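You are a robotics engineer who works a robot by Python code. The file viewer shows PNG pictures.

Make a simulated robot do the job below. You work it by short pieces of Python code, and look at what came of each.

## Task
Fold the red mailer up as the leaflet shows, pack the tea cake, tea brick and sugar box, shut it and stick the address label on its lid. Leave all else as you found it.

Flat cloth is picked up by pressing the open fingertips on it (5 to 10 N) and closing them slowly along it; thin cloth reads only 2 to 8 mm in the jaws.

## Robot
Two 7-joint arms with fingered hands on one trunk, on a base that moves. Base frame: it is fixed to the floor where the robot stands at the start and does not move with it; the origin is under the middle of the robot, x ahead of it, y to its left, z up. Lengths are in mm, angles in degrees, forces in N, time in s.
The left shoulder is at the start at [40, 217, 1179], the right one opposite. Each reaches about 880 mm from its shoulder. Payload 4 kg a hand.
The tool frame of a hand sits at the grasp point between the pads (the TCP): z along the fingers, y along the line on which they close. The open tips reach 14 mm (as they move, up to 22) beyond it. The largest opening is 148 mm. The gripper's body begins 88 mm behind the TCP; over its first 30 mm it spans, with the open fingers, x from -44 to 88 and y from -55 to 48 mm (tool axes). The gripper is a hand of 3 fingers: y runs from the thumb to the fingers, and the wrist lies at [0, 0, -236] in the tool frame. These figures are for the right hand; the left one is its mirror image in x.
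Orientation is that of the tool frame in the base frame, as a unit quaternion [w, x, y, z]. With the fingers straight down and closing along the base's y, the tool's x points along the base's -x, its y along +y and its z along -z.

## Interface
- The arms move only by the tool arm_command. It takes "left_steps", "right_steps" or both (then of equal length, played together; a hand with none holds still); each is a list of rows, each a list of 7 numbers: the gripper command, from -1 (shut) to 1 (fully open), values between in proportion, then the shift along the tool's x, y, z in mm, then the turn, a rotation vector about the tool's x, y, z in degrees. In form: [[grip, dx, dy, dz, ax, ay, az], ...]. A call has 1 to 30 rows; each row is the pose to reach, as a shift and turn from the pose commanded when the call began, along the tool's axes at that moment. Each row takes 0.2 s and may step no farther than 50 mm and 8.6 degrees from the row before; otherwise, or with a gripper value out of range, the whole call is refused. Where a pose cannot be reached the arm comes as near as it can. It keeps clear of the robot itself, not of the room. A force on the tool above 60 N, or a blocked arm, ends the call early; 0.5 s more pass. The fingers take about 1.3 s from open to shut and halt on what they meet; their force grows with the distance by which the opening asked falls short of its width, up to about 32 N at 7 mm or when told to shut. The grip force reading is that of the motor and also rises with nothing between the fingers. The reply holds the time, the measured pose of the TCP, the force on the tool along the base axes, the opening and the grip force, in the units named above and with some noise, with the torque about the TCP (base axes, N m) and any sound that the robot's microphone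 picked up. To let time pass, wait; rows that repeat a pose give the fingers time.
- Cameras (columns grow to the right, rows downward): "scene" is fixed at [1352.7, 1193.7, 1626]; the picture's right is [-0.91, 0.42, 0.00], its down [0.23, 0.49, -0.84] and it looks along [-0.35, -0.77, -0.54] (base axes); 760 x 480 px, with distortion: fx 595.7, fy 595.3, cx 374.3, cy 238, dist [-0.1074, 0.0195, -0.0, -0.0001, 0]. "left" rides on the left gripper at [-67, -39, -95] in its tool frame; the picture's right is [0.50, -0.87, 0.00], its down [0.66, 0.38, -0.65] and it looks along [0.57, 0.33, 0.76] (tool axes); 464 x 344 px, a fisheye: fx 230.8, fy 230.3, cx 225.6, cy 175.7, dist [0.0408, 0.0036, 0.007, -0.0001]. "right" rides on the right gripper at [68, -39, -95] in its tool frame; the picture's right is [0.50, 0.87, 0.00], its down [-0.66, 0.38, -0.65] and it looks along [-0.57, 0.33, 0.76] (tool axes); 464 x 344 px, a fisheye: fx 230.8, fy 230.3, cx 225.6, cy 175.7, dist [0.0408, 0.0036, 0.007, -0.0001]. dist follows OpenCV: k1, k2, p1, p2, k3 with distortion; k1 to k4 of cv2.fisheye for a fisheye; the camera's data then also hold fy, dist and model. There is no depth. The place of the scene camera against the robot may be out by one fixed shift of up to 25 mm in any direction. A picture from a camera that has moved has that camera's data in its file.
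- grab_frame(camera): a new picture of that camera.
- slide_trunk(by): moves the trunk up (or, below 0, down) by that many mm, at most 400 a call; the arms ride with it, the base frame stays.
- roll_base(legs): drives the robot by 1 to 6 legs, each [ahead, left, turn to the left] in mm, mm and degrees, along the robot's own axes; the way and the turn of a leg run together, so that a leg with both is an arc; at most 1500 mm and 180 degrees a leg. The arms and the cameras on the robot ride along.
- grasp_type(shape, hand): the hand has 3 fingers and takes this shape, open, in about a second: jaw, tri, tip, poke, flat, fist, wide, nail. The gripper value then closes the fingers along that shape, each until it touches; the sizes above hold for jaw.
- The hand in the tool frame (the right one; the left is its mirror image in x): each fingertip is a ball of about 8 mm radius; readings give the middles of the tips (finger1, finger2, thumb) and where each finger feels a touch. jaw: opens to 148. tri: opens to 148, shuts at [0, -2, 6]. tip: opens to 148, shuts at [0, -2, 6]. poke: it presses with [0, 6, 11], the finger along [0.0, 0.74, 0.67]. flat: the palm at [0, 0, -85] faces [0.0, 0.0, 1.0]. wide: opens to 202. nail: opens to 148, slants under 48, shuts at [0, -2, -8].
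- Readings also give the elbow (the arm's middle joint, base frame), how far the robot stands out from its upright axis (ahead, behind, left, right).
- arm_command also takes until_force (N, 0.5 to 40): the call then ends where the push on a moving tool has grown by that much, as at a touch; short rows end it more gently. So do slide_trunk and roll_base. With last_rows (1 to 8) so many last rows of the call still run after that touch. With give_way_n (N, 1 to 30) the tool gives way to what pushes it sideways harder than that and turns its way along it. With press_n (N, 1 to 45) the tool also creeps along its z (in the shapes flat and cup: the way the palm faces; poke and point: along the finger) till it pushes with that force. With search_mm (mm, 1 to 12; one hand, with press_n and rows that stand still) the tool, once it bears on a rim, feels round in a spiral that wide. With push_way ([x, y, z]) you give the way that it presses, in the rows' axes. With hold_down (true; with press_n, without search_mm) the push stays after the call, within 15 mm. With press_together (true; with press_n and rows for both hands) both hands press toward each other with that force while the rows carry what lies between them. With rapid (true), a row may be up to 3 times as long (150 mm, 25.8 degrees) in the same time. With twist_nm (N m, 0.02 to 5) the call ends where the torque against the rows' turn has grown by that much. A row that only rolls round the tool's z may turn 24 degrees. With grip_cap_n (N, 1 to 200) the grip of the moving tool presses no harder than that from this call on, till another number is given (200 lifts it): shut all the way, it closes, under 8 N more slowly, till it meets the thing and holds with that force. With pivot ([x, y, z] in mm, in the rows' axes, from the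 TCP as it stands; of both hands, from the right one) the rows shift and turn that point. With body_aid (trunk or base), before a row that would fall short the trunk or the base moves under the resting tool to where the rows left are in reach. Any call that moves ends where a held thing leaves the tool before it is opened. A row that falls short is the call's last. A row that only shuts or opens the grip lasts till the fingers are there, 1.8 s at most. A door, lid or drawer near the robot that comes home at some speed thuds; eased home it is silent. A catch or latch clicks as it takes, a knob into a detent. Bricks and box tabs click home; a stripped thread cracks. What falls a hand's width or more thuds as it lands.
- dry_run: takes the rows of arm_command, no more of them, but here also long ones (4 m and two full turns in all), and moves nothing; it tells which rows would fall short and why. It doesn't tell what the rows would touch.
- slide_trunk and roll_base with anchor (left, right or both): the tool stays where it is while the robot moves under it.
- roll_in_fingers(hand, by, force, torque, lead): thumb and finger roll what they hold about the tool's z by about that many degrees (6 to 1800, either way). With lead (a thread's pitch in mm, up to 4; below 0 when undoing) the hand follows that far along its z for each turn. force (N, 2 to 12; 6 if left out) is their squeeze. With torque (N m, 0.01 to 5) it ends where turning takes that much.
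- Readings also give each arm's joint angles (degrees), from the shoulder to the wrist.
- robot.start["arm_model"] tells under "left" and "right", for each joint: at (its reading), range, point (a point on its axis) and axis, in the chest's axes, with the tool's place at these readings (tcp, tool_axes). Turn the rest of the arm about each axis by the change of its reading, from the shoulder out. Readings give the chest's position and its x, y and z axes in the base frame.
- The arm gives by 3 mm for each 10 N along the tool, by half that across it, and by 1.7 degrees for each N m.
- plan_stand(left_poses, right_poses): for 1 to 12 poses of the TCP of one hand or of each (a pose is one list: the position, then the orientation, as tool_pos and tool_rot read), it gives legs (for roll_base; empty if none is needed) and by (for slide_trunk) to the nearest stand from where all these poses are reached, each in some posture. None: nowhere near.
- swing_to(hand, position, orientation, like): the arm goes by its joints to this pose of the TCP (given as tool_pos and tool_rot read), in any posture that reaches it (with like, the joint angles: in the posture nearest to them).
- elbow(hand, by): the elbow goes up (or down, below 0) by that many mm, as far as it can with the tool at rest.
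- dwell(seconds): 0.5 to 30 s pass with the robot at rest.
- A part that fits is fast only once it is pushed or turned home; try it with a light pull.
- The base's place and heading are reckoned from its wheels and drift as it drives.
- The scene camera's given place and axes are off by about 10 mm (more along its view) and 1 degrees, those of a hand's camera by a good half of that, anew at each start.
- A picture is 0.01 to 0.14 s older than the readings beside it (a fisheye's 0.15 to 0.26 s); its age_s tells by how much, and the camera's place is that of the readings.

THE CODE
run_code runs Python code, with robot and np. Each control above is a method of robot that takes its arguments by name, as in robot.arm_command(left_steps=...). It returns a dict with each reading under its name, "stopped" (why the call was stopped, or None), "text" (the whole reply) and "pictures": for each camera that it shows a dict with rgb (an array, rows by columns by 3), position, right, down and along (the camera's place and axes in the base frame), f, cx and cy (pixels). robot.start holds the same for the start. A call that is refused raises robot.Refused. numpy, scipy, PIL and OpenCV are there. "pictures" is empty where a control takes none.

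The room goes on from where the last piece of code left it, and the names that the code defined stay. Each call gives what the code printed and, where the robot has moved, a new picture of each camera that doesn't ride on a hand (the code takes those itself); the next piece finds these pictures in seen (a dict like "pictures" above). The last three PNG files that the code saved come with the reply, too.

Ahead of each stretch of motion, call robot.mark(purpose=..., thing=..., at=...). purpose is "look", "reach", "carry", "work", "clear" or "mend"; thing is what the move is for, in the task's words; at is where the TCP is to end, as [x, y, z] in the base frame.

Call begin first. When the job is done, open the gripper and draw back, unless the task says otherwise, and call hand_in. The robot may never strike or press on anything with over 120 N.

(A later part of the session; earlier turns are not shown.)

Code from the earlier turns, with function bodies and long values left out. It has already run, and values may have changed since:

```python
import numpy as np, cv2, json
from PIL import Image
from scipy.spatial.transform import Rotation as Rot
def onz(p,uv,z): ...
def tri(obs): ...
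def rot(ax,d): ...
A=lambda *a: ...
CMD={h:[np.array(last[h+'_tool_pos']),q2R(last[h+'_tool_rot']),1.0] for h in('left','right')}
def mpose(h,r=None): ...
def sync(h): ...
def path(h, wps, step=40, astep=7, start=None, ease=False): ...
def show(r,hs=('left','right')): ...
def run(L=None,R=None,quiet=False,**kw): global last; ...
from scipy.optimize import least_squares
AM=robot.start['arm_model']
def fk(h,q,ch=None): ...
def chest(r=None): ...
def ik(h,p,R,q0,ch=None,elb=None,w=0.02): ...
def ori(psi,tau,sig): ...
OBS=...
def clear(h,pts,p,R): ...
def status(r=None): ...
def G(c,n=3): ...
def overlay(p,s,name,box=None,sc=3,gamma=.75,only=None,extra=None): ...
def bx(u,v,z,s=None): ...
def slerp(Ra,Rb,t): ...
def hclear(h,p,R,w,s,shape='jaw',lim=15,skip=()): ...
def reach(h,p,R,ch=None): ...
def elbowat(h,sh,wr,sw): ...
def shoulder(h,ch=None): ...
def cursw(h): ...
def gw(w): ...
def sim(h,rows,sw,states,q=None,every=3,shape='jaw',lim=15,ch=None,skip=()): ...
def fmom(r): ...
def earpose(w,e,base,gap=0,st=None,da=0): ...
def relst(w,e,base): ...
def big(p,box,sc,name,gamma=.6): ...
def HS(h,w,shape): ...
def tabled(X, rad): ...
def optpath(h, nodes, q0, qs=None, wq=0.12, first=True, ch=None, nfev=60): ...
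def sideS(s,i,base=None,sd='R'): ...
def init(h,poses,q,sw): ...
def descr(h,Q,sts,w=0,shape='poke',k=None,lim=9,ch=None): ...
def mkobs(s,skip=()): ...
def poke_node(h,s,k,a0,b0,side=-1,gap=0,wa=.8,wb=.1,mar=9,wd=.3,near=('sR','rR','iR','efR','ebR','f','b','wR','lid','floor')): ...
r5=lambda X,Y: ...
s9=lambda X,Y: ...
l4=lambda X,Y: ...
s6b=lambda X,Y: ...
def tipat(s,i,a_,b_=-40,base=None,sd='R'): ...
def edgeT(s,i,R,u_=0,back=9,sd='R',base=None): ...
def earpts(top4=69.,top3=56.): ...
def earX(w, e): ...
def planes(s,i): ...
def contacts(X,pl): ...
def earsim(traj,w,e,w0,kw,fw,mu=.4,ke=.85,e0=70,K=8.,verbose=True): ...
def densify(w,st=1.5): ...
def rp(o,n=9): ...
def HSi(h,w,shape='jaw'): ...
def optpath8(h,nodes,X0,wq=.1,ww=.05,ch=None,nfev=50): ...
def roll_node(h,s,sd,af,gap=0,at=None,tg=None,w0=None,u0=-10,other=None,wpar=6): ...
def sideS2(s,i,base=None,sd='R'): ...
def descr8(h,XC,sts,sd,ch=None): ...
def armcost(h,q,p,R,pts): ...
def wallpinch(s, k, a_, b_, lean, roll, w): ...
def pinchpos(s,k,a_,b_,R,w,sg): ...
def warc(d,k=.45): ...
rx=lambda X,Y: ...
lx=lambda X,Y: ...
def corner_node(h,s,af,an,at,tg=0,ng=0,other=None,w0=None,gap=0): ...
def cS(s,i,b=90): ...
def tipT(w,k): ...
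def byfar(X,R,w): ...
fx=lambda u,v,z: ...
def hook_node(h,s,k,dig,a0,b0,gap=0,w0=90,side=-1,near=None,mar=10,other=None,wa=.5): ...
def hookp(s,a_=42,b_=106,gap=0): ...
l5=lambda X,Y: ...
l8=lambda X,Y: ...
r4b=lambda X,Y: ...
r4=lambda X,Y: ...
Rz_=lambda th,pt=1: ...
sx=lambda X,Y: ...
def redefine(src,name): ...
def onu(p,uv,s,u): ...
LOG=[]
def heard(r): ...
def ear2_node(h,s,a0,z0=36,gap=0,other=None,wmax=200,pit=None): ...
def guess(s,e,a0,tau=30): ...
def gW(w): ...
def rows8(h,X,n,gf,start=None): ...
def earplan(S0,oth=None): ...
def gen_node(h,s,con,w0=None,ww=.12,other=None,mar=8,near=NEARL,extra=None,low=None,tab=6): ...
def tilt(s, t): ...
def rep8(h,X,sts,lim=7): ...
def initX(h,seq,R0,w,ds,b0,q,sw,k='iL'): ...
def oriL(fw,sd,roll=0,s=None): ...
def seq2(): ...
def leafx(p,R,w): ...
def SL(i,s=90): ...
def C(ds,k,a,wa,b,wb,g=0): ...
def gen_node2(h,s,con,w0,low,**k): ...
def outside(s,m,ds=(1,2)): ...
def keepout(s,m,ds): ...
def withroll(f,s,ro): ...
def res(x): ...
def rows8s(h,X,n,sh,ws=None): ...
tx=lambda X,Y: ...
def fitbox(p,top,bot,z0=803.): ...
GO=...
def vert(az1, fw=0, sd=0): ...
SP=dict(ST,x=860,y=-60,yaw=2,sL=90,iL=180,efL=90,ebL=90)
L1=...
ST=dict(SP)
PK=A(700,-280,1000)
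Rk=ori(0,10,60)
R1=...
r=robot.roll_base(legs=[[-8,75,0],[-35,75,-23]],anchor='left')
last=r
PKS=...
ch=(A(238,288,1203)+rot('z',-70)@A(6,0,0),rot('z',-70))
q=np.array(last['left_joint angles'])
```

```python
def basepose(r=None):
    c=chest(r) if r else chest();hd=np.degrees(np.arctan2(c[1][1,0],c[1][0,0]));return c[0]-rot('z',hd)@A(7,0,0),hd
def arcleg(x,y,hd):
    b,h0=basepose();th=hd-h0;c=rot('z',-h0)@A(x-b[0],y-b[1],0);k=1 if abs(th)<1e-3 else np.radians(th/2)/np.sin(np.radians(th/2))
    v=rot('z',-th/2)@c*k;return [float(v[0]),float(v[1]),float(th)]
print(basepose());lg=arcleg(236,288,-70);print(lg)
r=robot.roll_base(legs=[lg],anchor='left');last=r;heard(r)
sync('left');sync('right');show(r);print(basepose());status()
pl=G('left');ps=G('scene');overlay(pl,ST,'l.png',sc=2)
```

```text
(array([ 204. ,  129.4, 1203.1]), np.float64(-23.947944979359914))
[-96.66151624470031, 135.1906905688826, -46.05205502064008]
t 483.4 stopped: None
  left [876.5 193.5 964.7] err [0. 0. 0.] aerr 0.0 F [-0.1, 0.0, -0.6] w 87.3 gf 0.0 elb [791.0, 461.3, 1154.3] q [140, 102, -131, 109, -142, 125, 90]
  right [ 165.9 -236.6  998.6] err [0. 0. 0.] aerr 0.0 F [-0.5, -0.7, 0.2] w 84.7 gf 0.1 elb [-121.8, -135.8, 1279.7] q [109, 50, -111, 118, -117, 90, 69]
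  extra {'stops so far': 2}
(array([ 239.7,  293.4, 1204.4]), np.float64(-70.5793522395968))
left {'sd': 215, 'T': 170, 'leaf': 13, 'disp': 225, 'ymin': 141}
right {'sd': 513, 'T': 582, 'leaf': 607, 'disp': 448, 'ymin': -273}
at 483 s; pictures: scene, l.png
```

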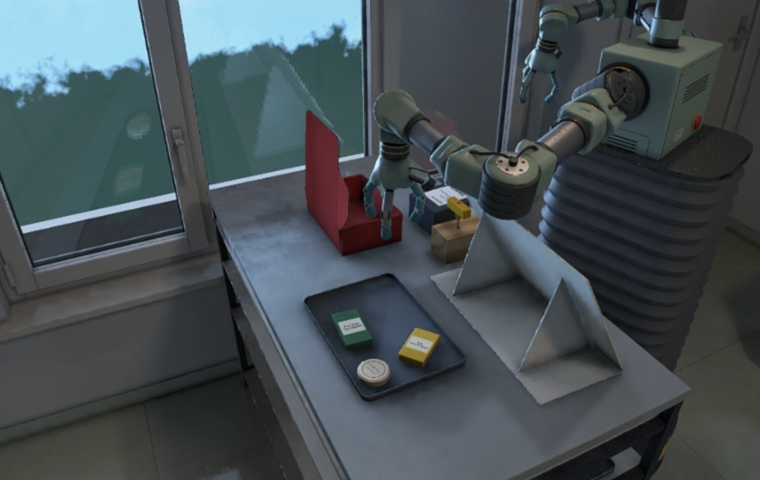

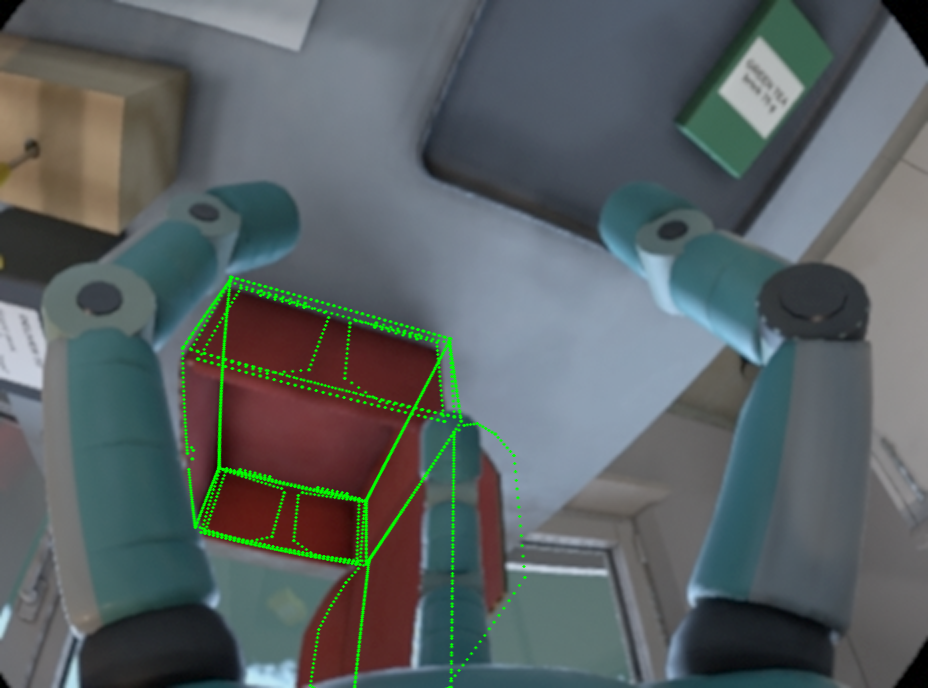

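```python
rold=[x for x in LOG if isinstance(x,dict) and abs(x['clock']-467.7)<.05]
print(len(rold),type(LOG[-1]))
po,Ro=mpose('left',rold[0]) if rold else (None,None)
pn,Rn=mpose('left')
def recam(p,pose0,pose1):
    dR=pose1[1]@pose0[1].T;q=dict(p);q['position']=pose1[0]+dR@(np.array(p['position'])-pose0[0])
    for k in('right','down','along'): q[k]=dR@np.array(p[k])
    return q
plo=recam(pl,(pn,Rn),(po,Ro))
F_=[((430,145),(423,157),815),((745,168),(738,177),817),((838,47),(832,56),817),((686,117),(678,125),803),((307,36),(299,50),801),((193,59),(188,71),800),((125,82),(124,98),875),((226,284),(226,291),800)]
Xo=np.array([onz(plo,(A(*a)+.5)/2-.5,z) for a,b,z in F_]);Xn=np.array([onz(pl,(A(*b)+.5)/2-.5,z) for a,b,z in F_])
print(np.c_[Xo,Xn-Xo].round(1))
r=robot.elbow(hand='left',by=120);last=r;sync('left');show(r,('left',));status();print(cursw('left'))
```

```text
1 <class 'dict'>
[[[ 871.6  202.3  815.    -0.4  -14.8    0. ]]

 [[1047.5  280.8  817.     0.9  -18.5    0. ]]

 [[1054.2  379.5  817.     3.2  -18.9    0. ]]

 [[ 999.8  284.5  803.    -0.   -17.1    0. ]]

 [[ 788.8  232.2  801.    -0.1  -14.     0. ]]

 [[ 728.9  202.   800.     0.1  -11.4    0. ]]

 [[ 732.1  203.8  875.     2.1  -10.8    0. ]]

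 [[ 776.6   58.1  800.    -1.1  -10.1    0. ]]]
t 487.0 stopped: None
  left [876.2 193.4 965.1] err [0. 0. 0.] aerr 0.0 F [-0.3, 0.0, 0.1] w 87.3 gf 0.0 elb [787.6, 456.0, 1274.3] q [29, 104, -43, 109, -111, 87, 109]
  extra {'stops so far': 2}
left {'sd': 229, 'T': 170, 'leaf': 58, 'disp': 225, 'ymin': 141}
right {'sd': 515, 'T': 582, 'leaf': 609, 'disp': 448, 'ymin': -273}
17.44492130820034
at 487 s; pictures: scene
```

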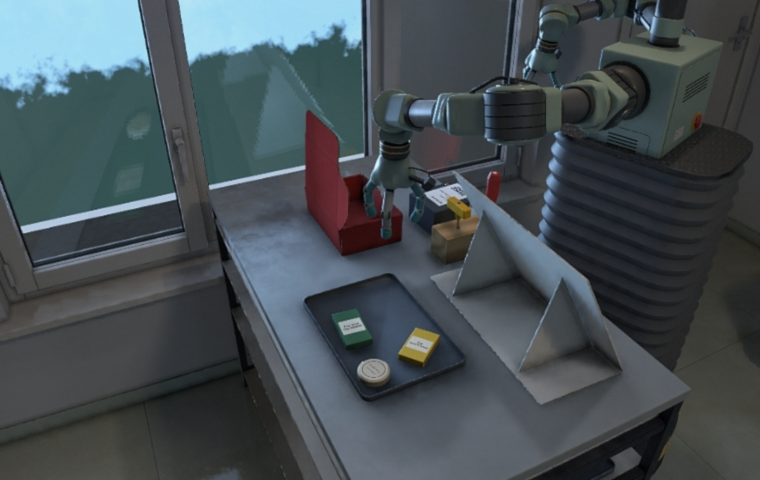

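```python
def W2O(X,T=None):
    th,c0,c1=T or DRIFT;X=np.array(X,float);return (X-c0)@rot('z',th).T+c1
DRIFT=(-1.15,A(875,200,0),A(875.3,185.6,0))
print(np.round(W2O(Xo[:,0])-Xn[:,0],1)[:,:2].tolist())
OBSW=OBS if 'OBSW' not in globals() else OBSW
OBS={k:W2O(v) for k,v in OBSW.items()}
STW=dict(ST);c=W2O([ST['x'],ST['y'],0]);ST.update(x=c[0],y=c[1],yaw=STW['yaw']-1.15);print(ST['x'],ST['y'],ST['yaw'])
print(AM['left']['point'],AM['left']['axis'],AM['left']['at'])
print([ (k,v.min(0).round(),v.max(0).round()) for k,v in OBS.items()])
```

```text
[[0.8, 0.5], [0.9, 0.7], [0.6, 0.9], [2.0, 0.2], [1.0, 1.3], [0.3, -0.1], [-1.7, -0.7], [-1.4, -2.3]]
856.114740725536 -72.56695339754779 -0.1499999999999999
[[34.8, 145.4, 1.1], [34.8, 215.5, 1.2], [100.0, 303.5, 3.2], [275.7, 491.3, 15.2], [326.6, 415.4, 36.2], [374.6, 236.0, 70.5], [375.0, 236.0, 15.5]] [[0.0, -1.0, -0.0009], [-0.0297, -0.0009, 0.9996], [-0.5956, -0.803, -0.0184], [0.2059, -0.1305, -0.9698], [-0.2538, 0.95, -0.1817], [0.4436, 0.7413, 0.5036], [-0.0074, -0.0002, 1.0]] [91.45, 53.42, -77.27, 127.47, -124.77, 125.01, -58.83]
[('sd', array([590., 155., 870.]), array([590., 155., 990.])), ('T', array([679., 115., 930.]), array([680., 190., 930.])), ('leaf', array([597., 218., 802.]), array([ 760.,  648., 1068.])), ('disp', array([571., -39., 866.]), array([698.,  64., 866.]))]
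at 487 s; pictures: none, as the robot has not moved
```

```python
def jac(h,q,ch=None):
    p,R,pts=fk(h,q,ch);J=np.zeros((6,7))
    for i in range(7):
        d=np.zeros(7);d[i]=.05;a,B,_=fk(h,q+d,ch);J[:3,i]=(a-p)/.05;J[3:,i]=200*Rot.from_matrix(B@R.T).as_rotvec()/.05
    return p,R,pts,J
def mn(h,q,rows,ch=None,Wt=None,sub=3,start=None):
    Wt=np.ones(7) if Wt is None else Wt;out=[];p0,R0_,_=fk(h,q,ch)
    for p,R,g in rows:
        for k in range(1,sub+1):
            pt=p0+(p-p0)*k/sub;Rt=slerp(R0_,R,k/sub)
            for it in range(3):
                a,B,pts,J=jac(h,q,ch);e=np.r_[pt-a,200*Rot.from_matrix(Rt@B.T).as_rotvec()];Jw=J*Wt
                q=q+Wt*(Jw.T@np.linalg.solve(Jw@Jw.T+.01*np.eye(6),e))
        p0,R0_=p,R;out.append((q.copy(),fk(h,q,ch)[2]))
    return out
# check against log: right lift-off to park, and left to wait pose
def lg(t): return [x for x in LOG if abs(x['clock']-t)<.06][0]
a,b=lg(467.7),lg(470.4)
o=mn('right',np.array(a['right_joint angles']),R1,chest(a));print(o[-1][0].round(),o[-1][1][3].round(),b['right_joint angles'],b['right_elbow'])
a=[x for x in LOG if x['clock']<460][-1];b=lg(463.1)
o=mn('left',np.array(a['left_joint angles']),[(p-A(0,0,9),R_,g) for p,R_,g in L1],chest(a));print(o[-1][0].round(),o[-1][1][3].round(),b['left_joint angles'],b['left_elbow'])
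def simn(rows,q=None,every=3,ch=None,h='left',st=None,lim=15,skip=()):
    q=np.array(last[h+'_joint angles']) if q is None else q
    o=mn(h,q,rows,ch)
    for i,((q,pts),(p,R_,g)) in enumerate(zip(o,rows)):
        if i%every==0 or i==len(rows)-1:
            c=clear(h,pts,p,R_);print(i,p.round(),reach(h,p,R_,ch),q.round().astype(int).tolist(),pts[3].round(),{k:c[k] for k in(('sd','leaf') if h=='left' else ('ymin','disp'))},hclear(h,p,R_,(g+1)*74,st or ST,'jaw',lim,skip))
    return o[-1][0]
pc=W2O([1031,456,818]);Rc=vert(173)
La=path('left',[(pc+A(-15,-25,90),Rc,None),(pc,Rc,None)])
q=simn(La)
Lb=path('left',[(pc+A(-10,-20,70),Rc,gw(60)),(bx(-12,75,940),vert(150),None),(bx(-12,66,819),vert(150),None)],start=La[-1])
q=simn(Lb,q)
```

```text
[ 110.   50. -111.  117. -117.   90.   68.] [ 507. -510. 1277.] [109.7, 50.4, -110.7, 118.3, -117.4, 89.8, 69.7] [504.6, -510.2, 1279.7]
[ 103.   23. -123.   58.  -90.   85.   58.] [ 611.  304. 1264.] [103.9, 24.6, -122.1, 61.1, -91.7, 85.4, 60.3] [614.8, 314.4, 1271.5]
0 [897. 225. 957.] 444 [30, 106, -50, 105, -106, 81, 104] [ 784.  467. 1286.] {'sd': 237, 'leaf': 77} {}
3 [959. 319. 932.] 500 [35, 110, -67, 90, -92, 70, 83] [ 772.  488. 1296.] {'sd': 237, 'leaf': 137} {}
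6 [1021.  413.  908.] 576 [39, 106, -81, 65, -78, 71, 56] [ 781.  484. 1266.] {'sd': 237, 'leaf': 117} {}
9 [1036.  438.  818.] 611 [42, 94, -100, 49, -58, 62, 44] [ 800.  450. 1202.] {'sd': 228, 'leaf': 60} {}
0 [1031.  428.  853.] 596 [42, 99, -92, 56, -69, 66, 50] [ 793.  467. 1229.] {'sd': 233, 'leaf': 83} {}
3 [996. 349. 897.] 546 [39, 105, -75, 76, -87, 70, 67] [ 785.  477. 1262.] {'sd': 236, 'leaf': 114} {}
6 [951. 245. 910.] 505 [37, 100, -60, 89, -104, 80, 81] [ 796.  455. 1245.] {'sd': 234, 'leaf': 100} {}
9 [905. 141. 923.] 488 [41, 86, -47, 94, -125, 102, 83] [ 813.  403. 1187.] {'sd': 217, 'leaf': 51} {'wL': (15, 'f0.0')}
12 [859.  37. 936.] 497 [56, 70, -51, 91, -142, 120, 78] [ 816.  311. 1142.] {'sd': 180, 'leaf': 15} {}
15 [844.  -2. 880.] 516 [53, 62, -51, 85, -145, 115, 80] [ 804.  274. 1107.] {'sd': 153, 'leaf': -16} {}
17 [844.  -7. 819.] 533 [47, 58, -50, 80, -145, 106, 81] [ 793.  267. 1076.] {'sd': 135, 'leaf': -44} {'floor': (3, 'tip0'), 'f': (11, 'f1.0'), 'efL': (15, 'f1.0'), 'ebL': (14, 'f2.0'), 'rL': (13, 'f2.0'), 'iL': (9, 'f2.0')}
at 487 s; pictures: none, as the robot has not moved
```

```python
def ikq1(h,p,R,q0,q1,ch=None):
    rg=np.array(AM[h]['range'])
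    def f(q):
        a,B,pts=fk(h,q,ch);return np.r_[a-p,200*Rot.from_matrix(R.T@B).as_rotvec(),.01*(q-q0),.5*(q[0]-q1)]
    return least_squares(f,q0,bounds=(rg[:,0]+3,rg[:,1]-3)).x
pb=W2O([1020,304,818]);Rb=vert(265);psu=W2O([909,420,818]);Rs=vert(218.4)
def trips():
    up=A(0,0,1)
    T=[]
    T.append(('cake dn',[(pc,Rc,gw(88))]))
    T.append(('cake->box',[(pc+A(-10,-20,70),Rc,gw(60)),(bx(-12,130,935),vert(155),None),(bx(-12,66,925),vert(150),None),(bx(-12,66,819),vert(150),None)]))
    T.append(('->brick',[(bx(-12,66,920),None,None),(pb+A(-15,-20,80),Rb,None),(pb,Rb,None)]))
    T.append(('brick->box',[(pb+A(-10,-20,70),Rb,None),(bx(-15,130,935),vert(200),None),(bx(-8,-50,925),vert(180),None),(bx(-8,-50,819),vert(180),None)]))
    T.append(('->sugar',[(bx(-8,-50,925),None,None),(bx(-10,130,935),vert(195),None),(psu+A(10,-20,80),Rs,None),(psu,Rs,None)]))
    T.append(('sugar->box',[(psu+A(10,-20,70),Rs,None),(bx(-10,130,935),vert(195),None),(bx(5,6,925),vert(180),None),(bx(5,6,819),vert(180),None),(bx(0,6,950),None,None)]))
    return T
pa=pc+A(-12,-20,85)
for dz in(0,):
  ch=(chest()[0]+A(0,0,dz),chest()[1])
  for q1 in(75,90,105):
    q=ikq1('left',pa,Rc,np.array([q1,102,-125,55,-85,72,50.]),q1,ch);print('start',dz,q.round(),fk('left',q,ch)[2][3].round(),clear('left',fk('left',q,ch)[2],pa,Rc)['leaf'])
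    st=(pa,Rc,gw(88))
    for nm,w in trips():
        rows=path('left',w,start=st);o=mn('left',q,rows,ch,sub=2);st=rows[-1];q=o[-1][0]
        cl=[clear('left',pts,p,R_)['leaf'] for (qq,pts),(p,R_,g) in zip(o,rows)]
        print('  ',nm,min(cl),int(np.argmin(cl)),len(cl),q.round().astype(int).tolist(),o[-1][1][3].round(),max(reach('left',p,R_,ch) for p,R_,g in rows))
```

```text
start 0 [  75.  105.  -99.   63. -100.   85.   54.] [ 773.  508. 1221.] 71
   cake dn 46 2 3 [83, 96, -130, 49, -72, 67, 47] [ 794.  465. 1190.] 611
   cake->box 9 17 18 [68, 63, -86, 80, -123, 87, 93] [ 809.  258. 1138.] 596
   ->brick 24 0 23 [61, 88, -96, 60, -91, 70, 163] [ 811.  413. 1185.] 588
   brick->box 18 19 20 [72, 41, -83, 47, -124, 92, 109] [ 754.  132. 1120.] 614
   ->sugar 25 0 20 [81, 113, -117, 93, -105, 64, 130] [ 741.  555. 1214.] 607
   sugar->box -9 17 22 [85, 56, -86, 71, -127, 108, 110] [ 802.  207. 1191.] 584
start 0 [  90.  106. -105.   63. -110.   91.   53.] [ 769.  515. 1200.] 50
   cake dn 30 2 3 [104, 99, -141, 49, -85, 72, 48] [ 788.  476. 1175.] 611
   cake->box 27 17 18 [77, 62, -99, 80, -116, 81, 96] [ 811.  251. 1158.] 596
   ->brick 42 0 23 [75, 88, -111, 60, -90, 70, 163] [ 811.  412. 1187.] 588
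   brick->box 30 19 20 [76, 41, -95, 47, -113, 86, 111] [ 756.  128. 1136.] 614
   ->sugar 14 19 20 [96, 117, -121, 93, -116, 76, 125] [ 726.  571. 1176.] 607
   sugar->box 11 17 22 [93, 56, -100, 71, -117, 100, 114] [ 802.  206. 1215.] 584
start 0 [ 105.  108. -111.   63. -122.   99.   50.] [ 766.  518. 1176.] 26
   cake dn 0 2 3 [123, 104, -143, 49, -106, 82, 47] [ 778.  489. 1148.] 611
   cake->box 14 0 18 [86, 61, -113, 80, -108, 74, 99] [ 811.  241. 1180.] 596
   ->brick 53 22 23 [91, 88, -128, 60, -88, 69, 163] [ 812.  410. 1190.] 588
   brick->box 47 19 20 [81, 40, -109, 47, -101, 80, 113] [ 755.  122. 1153.] 614
   ->sugar -18 19 20 [111, 122, -124, 93, -129, 90, 118] [ 708.  579. 1129.] 607
   sugar->box 3 0 22 [102, 54, -117, 71, -104, 91, 117] [ 798.  200. 1244.] 584
at 487 s; pictures: none, as the robot has not moved
```

```python
def swingsim(h,q1,q0=None,n=10,w=88,st=None,pr_=True):
    q0=np.array(last[h+'_joint angles']) if q0 is None else q0;worst=1e9
    for t in np.linspace(0,1,n+1):
        q=q0+(q1-q0)*t;p,R_,pts=fk(h,q);c=clear(h,pts,p,R_);hc=hclear(h,p,R_,w,st or ST,lim=30)
        worst=min([worst,c['leaf'],c['sd']]+[v[0] for v in hc.values()])
        if pr_: print(round(t,1),p.round(),'tilt',round(np.degrees(np.arccos(-R_[2,2]))),pts[3].round(),c['leaf'],c['sd'],hc)
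    return worst
def quat(R_): x,y,z,w=Rot.from_matrix(R_).as_quat();return [w,x,y,z]
def swing(h,p,R_,like):
    global last
    r=robot.swing_to(hand=h,position=np.array(p,float).tolist(),orientation=quat(R_),like=np.array(like,float).tolist());last=r;heard(r)
    CMD[h][0]=np.array(p,float);CMD[h][1]=R_;show(r,(h,));return r
pa=pc+A(-12,-35,90)
qa=ikq1('left',pa,Rc,np.array([88,102,-125,55,-85,72,50.]),86);print(qa.round())
wv_=swingsim('left',qa)
if wv_>35:
    robot.mark(purpose='reach',thing='tea cake',at=pc.tolist())
    r=swing('left',pa,Rc,qa);status()
    pl=G('left');Image.fromarray(pl['rgb']).resize((1392,1032),Image.BICUBIC).save('l.png')
```

```text
[  86.  105. -102.   65. -109.   91.   55.]
0.0 [874. 197. 968.] tilt 3 [ 790.  458. 1276.] 53 229 {}
0.1 [899. 212. 968.] tilt 3 [ 788.  465. 1272.] 76 236 {}
0.2 [922. 229. 966.] tilt 3 [ 786.  472. 1268.] 98 237 {}
0.3 [943. 249. 963.] tilt 3 [ 784.  479. 1262.] 114 237 {}
0.4 [961. 269. 959.] tilt 3 [ 782.  486. 1256.] 107 237 {}
0.5 [978. 291. 954.] tilt 3 [ 780.  491. 1249.] 100 237 {}
0.6 [992. 313. 947.] tilt 2 [ 778.  496. 1241.] 92 236 {}
0.7 [1003.  336.  939.] tilt 2 [ 777.  500. 1233.] 84 236 {}
0.8 [1013.  359.  929.] tilt 1 [ 775.  504. 1224.] 75 236 {}
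0.9 [1020.  382.  919.] tilt 1 [ 774.  507. 1215.] 66 235 {}
code283:6: RuntimeWarning: invalid value encountered in arccos
  if pr_: print(round(t,1),p.round(),'tilt',round(np.degrees(np.arccos(-R_[2,2]))),pts[3].round(),c['leaf'],c['sd'],hc)
Traceback (most recent call last):
  File "code283", line 15, in <module>
    wv_=swingsim('left',qa)
  File "code283", line 6, in swingsim
    if pr_: print(round(t,1),p.round(),'tilt',round(np.degrees(np.arccos(-R_[2,2]))),pts[3].round(),c['leaf'],c['sd'],hc)
                                              ~~~~~^^^^^^^^^^^^^^^^^^^^^^^^^^^^^^^^^
ValueError: cannot convert float NaN to integer
at 487 s; pictures: none, as the robot has not moved
```

```python
def swingsim(h,q1,q0=None,n=10,w=88,st=None,pr_=True):
    q0=np.array(last[h+'_joint angles']) if q0 is None else q0;worst=1e9
    for t in np.linspace(0,1,n+1):
        q=q0+(q1-q0)*t;p,R_,pts=fk(h,q);c=clear(h,pts,p,R_);hc=hclear(h,p,R_,w,st or ST,lim=30)
        worst=min([worst,c['leaf'],c['sd']]+[v[0] for v in hc.values()])
        if pr_: print(round(t,1),p.round(),'tilt',round(np.degrees(np.arccos(np.clip(-R_[2,2],-1,1)))),pts[3].round(),c['leaf'],c['sd'],hc)
    return worst
wv_=swingsim('left',qa,pr_=False);print(wv_)
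if wv_>35:
    robot.mark(purpose='reach',thing='tea cake',at=pc.tolist())
    r=swing('left',pa,Rc,qa);status()
    pl=G('left');Image.fromarray(pl['rgb']).resize((1392,1032),Image.BICUBIC).save('l.png')
```

```text
53
t 490.4 stopped: None
  left [1025.5  403.   907.6] err [ 1.1 -0.4 -0.4] aerr 0.4 F [0.8, 0.4, 0.0] w 87.3 gf 0.2 elb [773.1, 508.7, 1214.4] q [79, 106, -98, 66, -105, 88, 56]
  extra {'stops so far': 2}
left {'sd': 235, 'T': 293, 'leaf': 66, 'disp': 375, 'ymin': 267}
right {'sd': 514, 'T': 575, 'leaf': 609, 'disp': 441, 'ymin': -272}
at 490 s; pictures: scene, l.png
```

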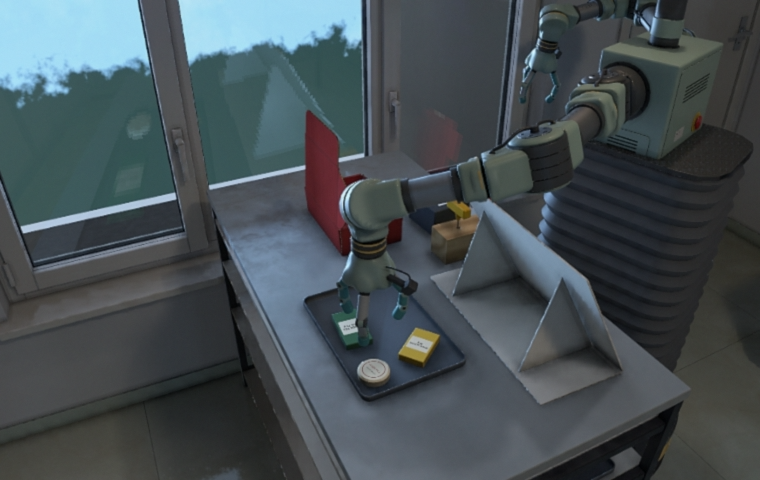

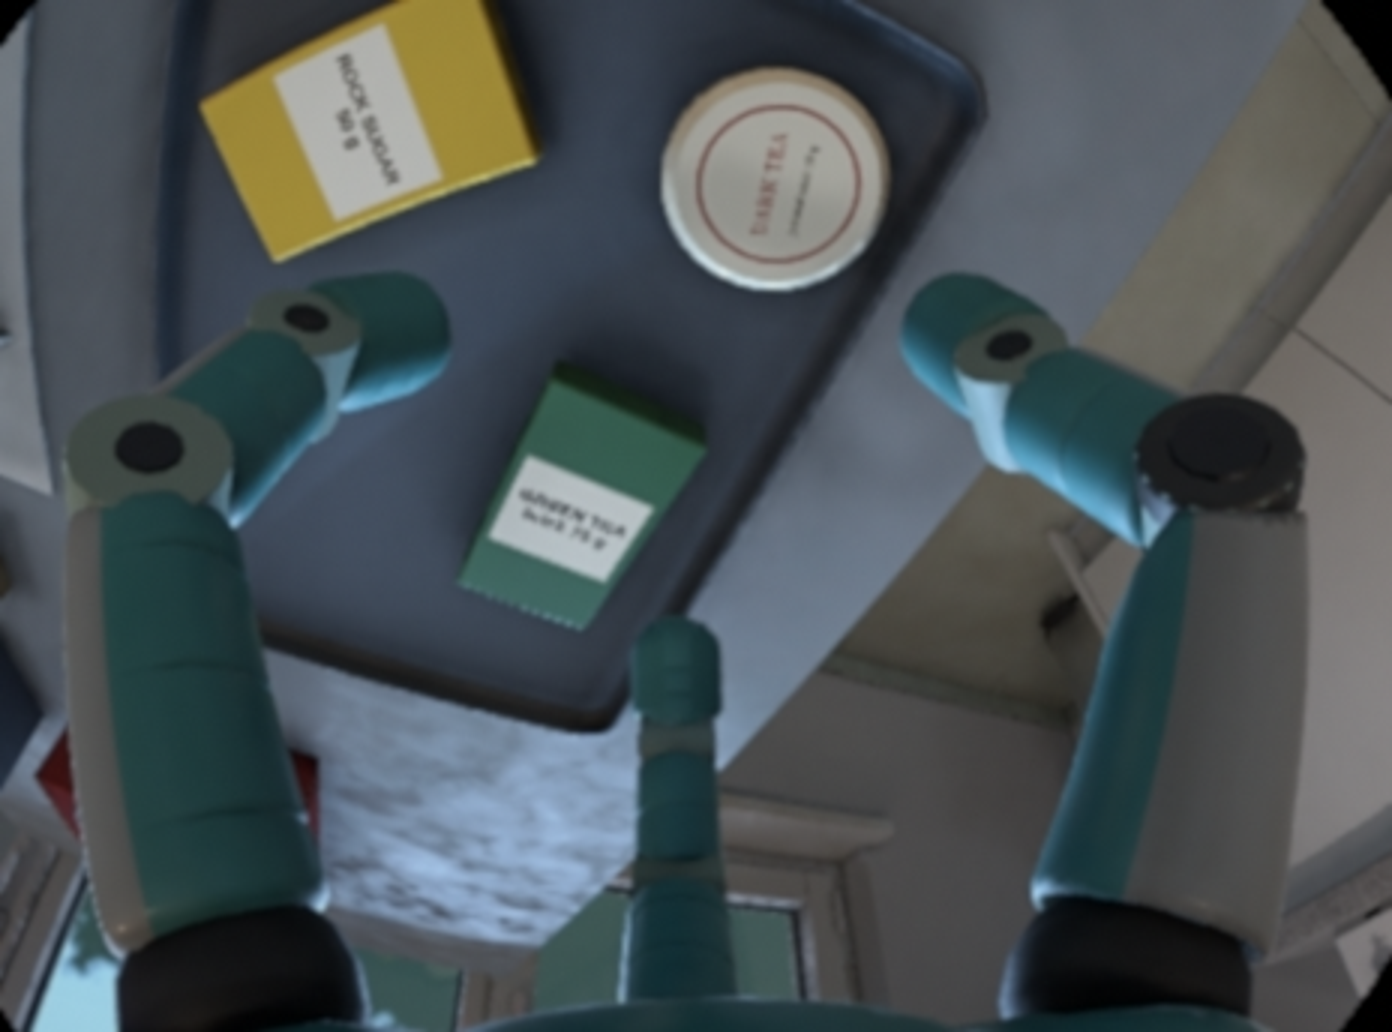

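```python
def P3(a,sc=3): return (A(*a)+.5)/sc-.5
pl1=recam(pl,mpose('left'),(pn,Rn))
print('brick corner tri',tri([(pl,P3((582,630))),(pl1,P3((738,177),2))]),tri([(pl,P3((706,451))),(pl1,P3((832,56),2))]))
for z in(815,819):
    ring=np.array([onz(pl,P3(a),z).ravel() for a in((697,183),(861,183),(779,105),(779,262))]);print('ring',ring.mean(0).round(1),np.linalg.norm(ring[0]-ring[1]),np.linalg.norm(ring[2]-ring[3]))
    out=np.array([onz(pl,P3(a),z-3).ravel() for a in((662,180),(890,180),(776,67),(776,291))]);print('out',out.mean(0).round(1),np.linalg.norm(out[0]-out[1]),np.linalg.norm(out[2]-out[3]))
    B_=np.array([onz(pl,P3(a),z).ravel() for a in((553,380),(706,451),(582,630),(459,582))]);print('brick',B_.round(1).tolist(),B_.mean(0).round(1),[np.linalg.norm(B_[i]-B_[i-1]).round(1) for i in range(4)])
    S_=np.array([onz(pl,P3(a),z).ravel() for a in((200,104),(274,261),(538,157))]);print('sugar',S_.round(1).tolist(),((S_[0]+S_[2])/2).round(1),[np.linalg.norm(S_[i]-S_[i-1]).round(1) for i in (1,2)])
    S2=np.array([onz(pl,P3(a),z).ravel() for a in((274,74),(386,24),(441,179),(335,220))]);print(' label',S2.mean(0).round(1))
rim=np.array([onz(pl,P3(a),815).ravel() for a in((850,5),(940,55),(975,95),(940,190),(880,290),(800,420),(680,600))]);print(rim.round().tolist())
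print(pc,pb,psu,W2O([1021,324.4,0]),W2O([920.2,428.5,0]))
```

```text
brick corner tri (array([1044.9,  261.8,  820.6]), [array([-0.2, -0.4]), array([0.2, 0.4])]) (array([1054.7,  359.3,  819.8]), [array([-0.3, -0.4]), array([0.2, 0.4])])
ring [1038.4  443.8  815. ] 44.579337466816945 44.206997296336
out [1038.1  443.9  812. ] 62.97097018379988 64.10246943832362
brick [[1001.9, 362.1, 815.0], [1056.7, 356.1, 815.0], [1046.8, 255.0, 815.0], [992.6, 262.1, 815.0]] [1024.5  308.8  815. ] [np.float64(100.4), np.float64(55.2), np.float64(101.6), np.float64(54.7)]
sugar [[875.3, 413.5, 815.0], [907.0, 371.6, 815.0], [976.3, 425.7, 815.0]] [925.8 419.6 815. ] [np.float64(52.5), np.float64(87.9)]
 label [925.3 418.9 815. ]
ring [1037.5  444.3  819. ] 43.639690759746586 43.27519880404373
out [1037.3  444.4  816. ] 61.66431948938629 62.772340079339145
brick [[1001.7, 364.3, 819.0], [1055.4, 358.5, 819.0], [1045.7, 259.5, 819.0], [992.7, 266.4, 819.0]] [1023.9  312.2  819. ] [np.float64(98.3), np.float64(54.0), np.float64(99.5), np.float64(53.5)]
sugar [[877.9, 414.6, 819.0], [908.9, 373.7, 819.0], [976.7, 426.6, 819.0]] [927.3 420.6 819. ] [np.float64(51.4), np.float64(86.0)]
 label [926.8 420.  819. ]
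[[1033.0, 495.0, 815.0], [1060.0, 495.0, 815.0], [1074.0, 491.0, 815.0], [1079.0, 463.0, 815.0], [1080.0, 429.0, 815.0], [1080.0, 379.0, 815.0], [1077.0, 288.0, 815.0]]
[1036.4  438.4  818. ] [1022.4  286.7  818. ] [913.7 404.9 818. ] [1023.8  307.     0. ] [925.1 413.1   0. ]
at 490 s; pictures: none, as the robot has not moved
```

```python
GO['cake']['c']=A(1037.3,444.2);GO['brick'].update(c=A(1023.8,312.4),yaw=84.6,L=99,W=53.5);GO['sugar'].update(c=A(927.1,420.3),yaw=38,L=86,W=51.4)
pc=A(1036.3,444.2,818)
La=path('left',[(pc+A(-2,-6,45),Rc,gw(77),2),(pc+A(0,0,12),Rc,gw(77),2)])
q=simn(La+[(pc,Rc,gw(77))],every=2)
r=run(L=La)
pl=G('left');Image.fromarray(pl['rgb']).resize((1392,1032),Image.BICUBIC).save('l.png')
```

```text
0 [1029.  421.  886.] 587 [81, 104, -105, 60, -100, 83, 53] [ 777.  502. 1208.] {'sd': 234, 'leaf': 59} {}
2 [1035.  441.  846.] 604 [85, 101, -120, 53, -88, 75, 49] [ 784.  488. 1195.] {'sd': 232, 'leaf': 48} {}
4 [1036.  444.  818.] 612 [89, 97, -134, 48, -75, 68, 46] [ 792.  470. 1186.] {'sd': 228, 'leaf': 41} {}
t 491.8 stopped: None
  left [1034.8  445.5  830.1] err [-1.5  1.3  0.1] aerr 0.3 F [-1.3, -0.1, 0.8] w 76.7 gf 0.0 elb [782.1, 485.4, 1189.6] q [88, 100, -126, 52, -84, 72, 48]
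  extra {"left joints allow a turn about the tool's z of": [220.0, -120.0], 'stops so far': 2}
at 492 s; pictures: scene, l.png
```

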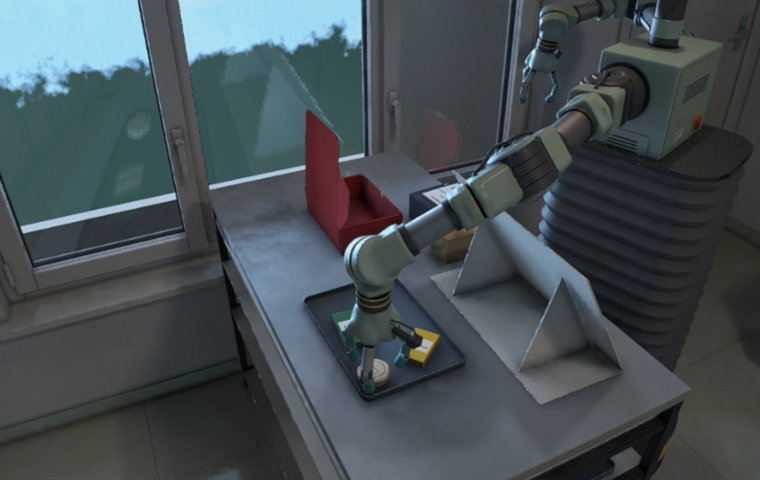

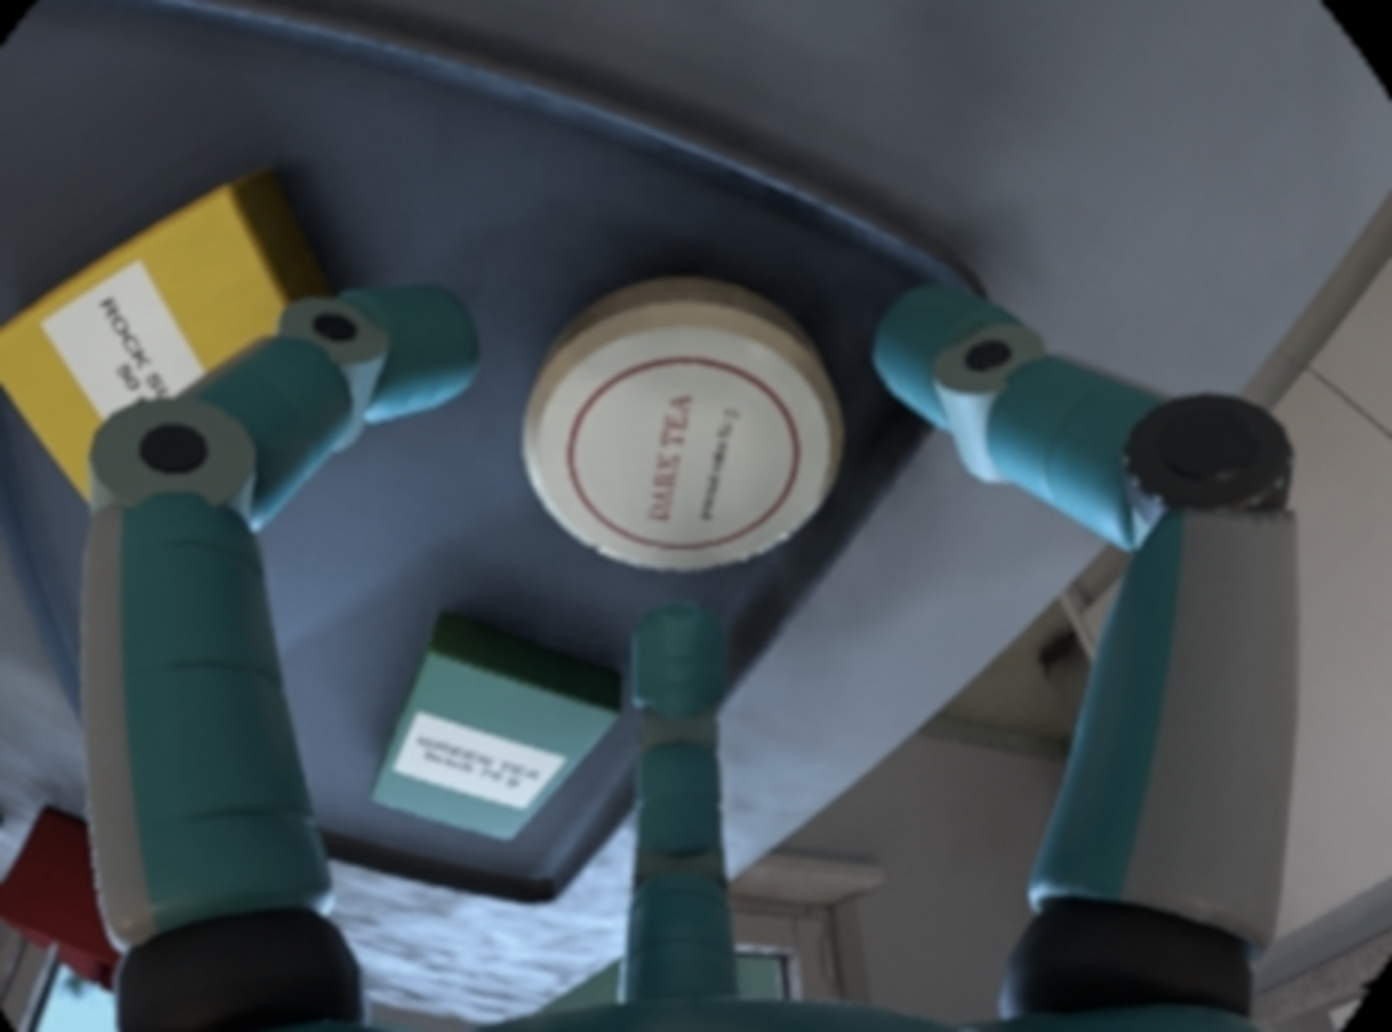

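```python
pl2=recam(pl,mpose('left'),mpose('left',lg(490.4)))
def ringc(p,pts,z): return np.array([onz(p,P3(a),z).ravel() for a in pts]).mean(0)
for z in(815,818,821,824):
    print(z,ringc(pl2,((697,183),(861,183),(779,105),(779,262)),z).round(1),ringc(pl,((685,358),(685,548)),z).round(1))
print('brick',tri([(pl,P3((618,712))),(pl2,P3((706,451)))])[0],tri([(pl,P3((512,839))),(pl2,P3((582,630)))])[0],tri([(pl,P3((373,799))),(pl2,P3((459,582)))])[0],'bottom',tri([(pl,P3((443,612))),(pl2,P3((560,362)))])[0])
print('sugar label',tri([(pl,P3((141,260))),(pl2,P3((386,24)))])[0],tri([(pl,P3((41,321))),(pl2,P3((274,74)))])[0])
Ld=path('left',[(pc+A(0,-1,-8),Rc,None,5)])
r=run(L=Ld,until_force=2.0)
```

```text
815 [1040.4  443.7  815. ] [1040.3  441.3  815. ]
818 [1039.7  444.1  818. ] [1039.4  443.2  818. ]
821 [1039.1  444.5  821. ] [1038.5  445.1  821. ]
824 [1038.4  444.9  824. ] [1037.6  447.   824. ]
brick [1057.7  356.7  815.2] [1048.6  257.3  815.9] [994.6 265.9 817.3] bottom [1003.9  362.5  802. ]
sugar label [929.4 448.3 817.9] [901.7 427.9 817.9]
  !! {'stopped in row 5 (left hand)': "the force on the tool changed by as much as was asked; the commanded pose now lies on the row's line, as far along as the tool got"} 
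t 493.4 stopped: stopped in row 5 (left hand): the force on the tool changed by as much as was asked; the commanded pose now lies on the row's line, as far along as the tool got
  left [1036.3  444.   818.7] err [0.  0.8 8.7] aerr 0.3 F [0.2, -0.3, 2.0] w 77.0 gf 0.0 elb [787.8, 475.9, 1186.9] q [88, 99, -131, 50, -79, 70, 48]
  extra {'left_touch': [[-40.9, 23.6, 15.3], [41.1, 24.1, 15.3], None], "left joints allow a turn about the tool's z of": [220.0, -120.0], 'stops so far': 2, 'stopped in row 5 (left hand)': "the force on the tool changed by as much as was asked; the commanded pose now lies on the row's line, as far along as the tool got"}
at 493 s; pictures: scene
```

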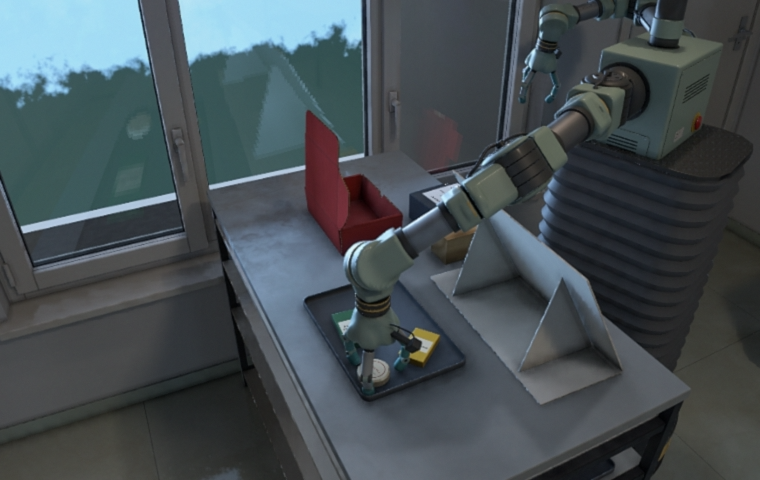

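```python
pg=A(1038,444,821.2)
r=run(L=path('left',[(pg,Rc,gw(72),1),(None,None,gw(50),1),(None,None,gw(50),1),(None,None,gw(50),1)]),grip_cap_n=12)
print(r.get('left_touch'),r['left_fingertips'])
pov=bx(-14,70,915)
Lb=path('left',[(pg+A(-1,-2,14),None,None),(pg+A(-12,-25,60),Rc,None),(bx(-14,190,940),vert(160),None),(pov,vert(150),None)],step=38)
q=simn([(p,R_,gw(62)) for p,R_,g in Lb+path('left',[(bx(-14,67,820),None,None)],start=Lb[-1])],every=2)
```

```text
t 494.9 stopped: None
  left [1038.2  443.1  821.5] err [ 0.2 -0.9  0.3] aerr 0.5 F [0.6, -0.3, -0.1] w 57.5 gf 11.9 elb [792.3, 475.6, 1188.8] q [88, 98, -130, 50, -79, 70, 47]
  extra {'left_mean force': [0.22, 0.09, 0.52], 'left_touch': [[-24.8, 14.7, 4.8], [25.1, 14.8, 5.8], [0.4, -31.5, 5.2]], 'right_mean force': [0.07, 0.33, -0.27], "left joints allow a turn about the tool's z of": [220.0, -120.0], 'stops so far': 2}
[[-24.8, 14.7, 4.8], [25.1, 14.8, 5.8], [0.4, -31.5, 5.2]] [[-29.6, 16.5, 5.3], [29.9, 16.8, 5.1], [-0.3, -35.9, 4.7]]
0 [1037.  442.  835.] 606 [87, 100, -124, 51, -85, 73, 48] [ 787.  484. 1189.] {'sd': 230, 'leaf': 43} {}
2 [1026.  419.  881.] 583 [82, 104, -106, 62, -100, 83, 55] [ 776.  507. 1205.] {'sd': 233, 'leaf': 56} {}
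4 [989. 359. 893.] 539 [80, 106, -99, 78, -108, 85, 67] [ 772.  513. 1211.] {'sd': 234, 'leaf': 62} {}
6 [953. 298. 905.] 501 [80, 104, -95, 90, -114, 89, 78] [ 777.  504. 1212.] {'sd': 233, 'leaf': 63} {}
8 [916. 238. 916.] 470 [80, 100, -92, 98, -118, 94, 86] [ 789.  481. 1209.] {'sd': 232, 'leaf': 63} {}
10 [879. 178. 928.] 450 [81, 94, -89, 104, -122, 98, 93] [ 804.  444. 1203.] {'sd': 226, 'leaf': 62} {}
12 [843. 117. 940.] 440 [83, 86, -88, 106, -124, 103, 99] [ 817.  395. 1198.] {'sd': 196, 'leaf': 54} {}
14 [842.  57. 928.] 472 [82, 76, -88, 98, -124, 102, 95] [ 823.  335. 1190.] {'sd': 202, 'leaf': 54} {}
16 [842.  -3. 915.] 510 [82, 67, -89, 87, -124, 101, 90] [ 818.  274. 1181.] {'sd': 183, 'leaf': 47} {}
18 [842.  -5. 852.] 522 [74, 65, -88, 84, -123, 91, 93] [ 814.  265. 1154.] {'sd': 170, 'leaf': 25} {'rL': (12, 'f2.1'), 'iL': (11, 'f2.1')}
19 [842.  -6. 820.] 530 [70, 63, -88, 81, -122, 87, 94] [ 811.  259. 1140.] {'sd': 161, 'leaf': 12} {'floor': (4, 'tip0'), 'f': (9, 'f1.0'), 'efL': (13, 'f1.0'), 'ebL': (13, 'f2.0'), 'rL': (11, 'f2.0'), 'iL': (7, 'f2.0')}
at 495 s; pictures: scene
```

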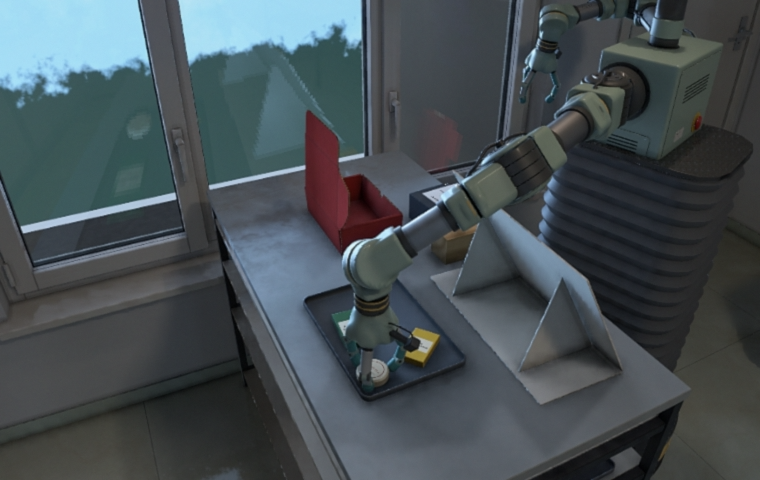

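```python
Lb1=path('left',[(pg+A(-1,-2,14),None,None),(pg+A(-12,-25,60),Rc,None),(A(930,300,930),vert(166),None)],step=38)
o=mn('left',np.array(last['left_joint angles']),Lb1);q0=o[-1][0];print(q0.round())
pov=bx(-16,76,920)
for sw in(35,):
    qv,err,pts=ik('left',pov,vert(150),A(100,66,-120,87,-105,80,95),elb=elbowat('left',shoulder('left'),pov+A(0,0,236),sw));print(qv.round(),pts[3].round())
    print(swingsim('left',qv,q0,w=62))
    simn(path('left',[(bx(-14,67,820),None,None)],start=(pov,vert(150),gw(62))),qv,every=1)
```

```text
[  78.  107.  -90.   97. -116.   94.   78.]
[ 118.   60. -144.   89.  -94.   73.   99.] [ 808.  253. 1278.]
0.0 [930. 300. 930.] tilt 0 [ 767.  520. 1221.] 71 235 {}
0.1 [916. 260. 910.] tilt 3 [ 782.  496. 1208.] 60 233 {}
0.2 [902. 221. 895.] tilt 6 [ 794.  469. 1200.] 55 229 {}
0.3 [887. 184. 885.] tilt 7 [ 805.  440. 1196.] 55 225 {}
0.4 [874. 150. 879.] tilt 8 [ 813.  411. 1196.] 59 220 {'wL': (27, 'palm')}
0.5 [861. 118. 878.] tilt 9 [ 819.  382. 1200.] 62 215 {'efL': (27, 'tip0'), 'ebL': (22, 'f0.2'), 'wL': (19, 'palm'), 'sL': (15, 'f0.2'), 'rL': (16, 'f0.1'), 'iL': (22, 'f0.1')}
0.6 [851.  90. 880.] tilt 8 [ 822.  353. 1209.] 70 211 {'efL': (3, 'tip0'), 'ebL': (8, 'tip0'), 'wL': (26, 'palm'), 'sL': (-8, 'tip0'), 'rL': (-6, 'f0.2'), 'iL': (-3, 'f0.2')}
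0.7 [843.  64. 885.] tilt 7 [ 823.  325. 1221.] 80 209 {'efL': (18, 'tip0'), 'ebL': (27, 'tip2'), 't': (21, 'wrist'), 'sL': (18, 'tip0'), 'rL': (10, 'tip0'), 'iL': (9, 'tip0')}
0.8 [839.  41. 893.] tilt 5 [ 820.  299. 1237.] 92 207 {'efL': (9, 'tip1'), 'ebL': (10, 'tip2'), 't': (26, 'wrist'), 'sL': (3, 'tip2'), 'rL': (3, 'tip2'), 'iL': (10, 'tip2')}
0.9 [838.  21. 905.] tilt 3 [ 815.  275. 1256.] 106 208 {'efL': (17, 'tip1'), 'ebL': (19, 'tip2'), 'sL': (13, 'tip2'), 'rL': (10, 'tip2'), 'iL': (11, 'tip2')}
1.0 [840.   3. 920.] tilt 0 [ 808.  253. 1278.] 123 211 {}
-8
0 [841.   0. 887.] 511 [113, 59, -143, 87, -93, 69, 100] [ 808.  241. 1261.] {'sd': 203, 'leaf': 111} {'iL': (14, 'tip2')}
1 [842.  -3. 853.] 519 [107, 57, -141, 84, -92, 64, 101] [ 807.  228. 1243.] {'sd': 195, 'leaf': 97} {'rL': (11, 'f2.1'), 'iL': (10, 'f2.1')}
2 [842.  -6. 820.] 530 [101, 56, -140, 81, -91, 60, 102] [ 805.  215. 1223.] {'sd': 184, 'leaf': 82} {'floor': (4, 'tip0'), 'f': (9, 'f1.0'), 'efL': (13, 'f1.0'), 'ebL': (13, 'f2.0'), 'rL': (11, 'f2.0'), 'iL': (7, 'f2.0')}
at 495 s; pictures: none, as the robot has not moved
```

```python
pov=bx(-16,72,918)
Lb=path('left',[(pg+A(-1,-2,14),None,None),(pg+A(-12,-25,60),Rc,None),(bx(-10,200,935),vert(160),None),(pov,vert(150),None)],step=38)
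robot.mark(purpose='carry',thing='tea cake',at=bx(-14,67,821).tolist())
r=run(L=Lb);status()
pl=G('left');overlay(pl,ST,'l.png',sc=3)
```

```text
t 499.0 stopped: None
  left [839.2  -0.2 915.6] err [-1.1  0.3 -2.4] aerr 0.2 F [0.3, 0.0, 0.0] w 57.3 gf 12.2 elb [819.1, 281.9, 1182.1] q [81, 68, -87, 90, -125, 102, 91]
  extra {'left_touch': [[-25.2, 14.7, 5.6], [26.2, 14.7, 5.3], [0.8, -31.8, 5.2]], "left joints allow a turn about the tool's z of": [270.0, -100.0], 'stops so far': 2}
left {'sd': 185, 'T': 146, 'leaf': 48, 'disp': 142, 'ymin': -52}
right {'sd': 514, 'T': 575, 'leaf': 608, 'disp': 442, 'ymin': -272}
at 499 s; pictures: scene, l.png
```

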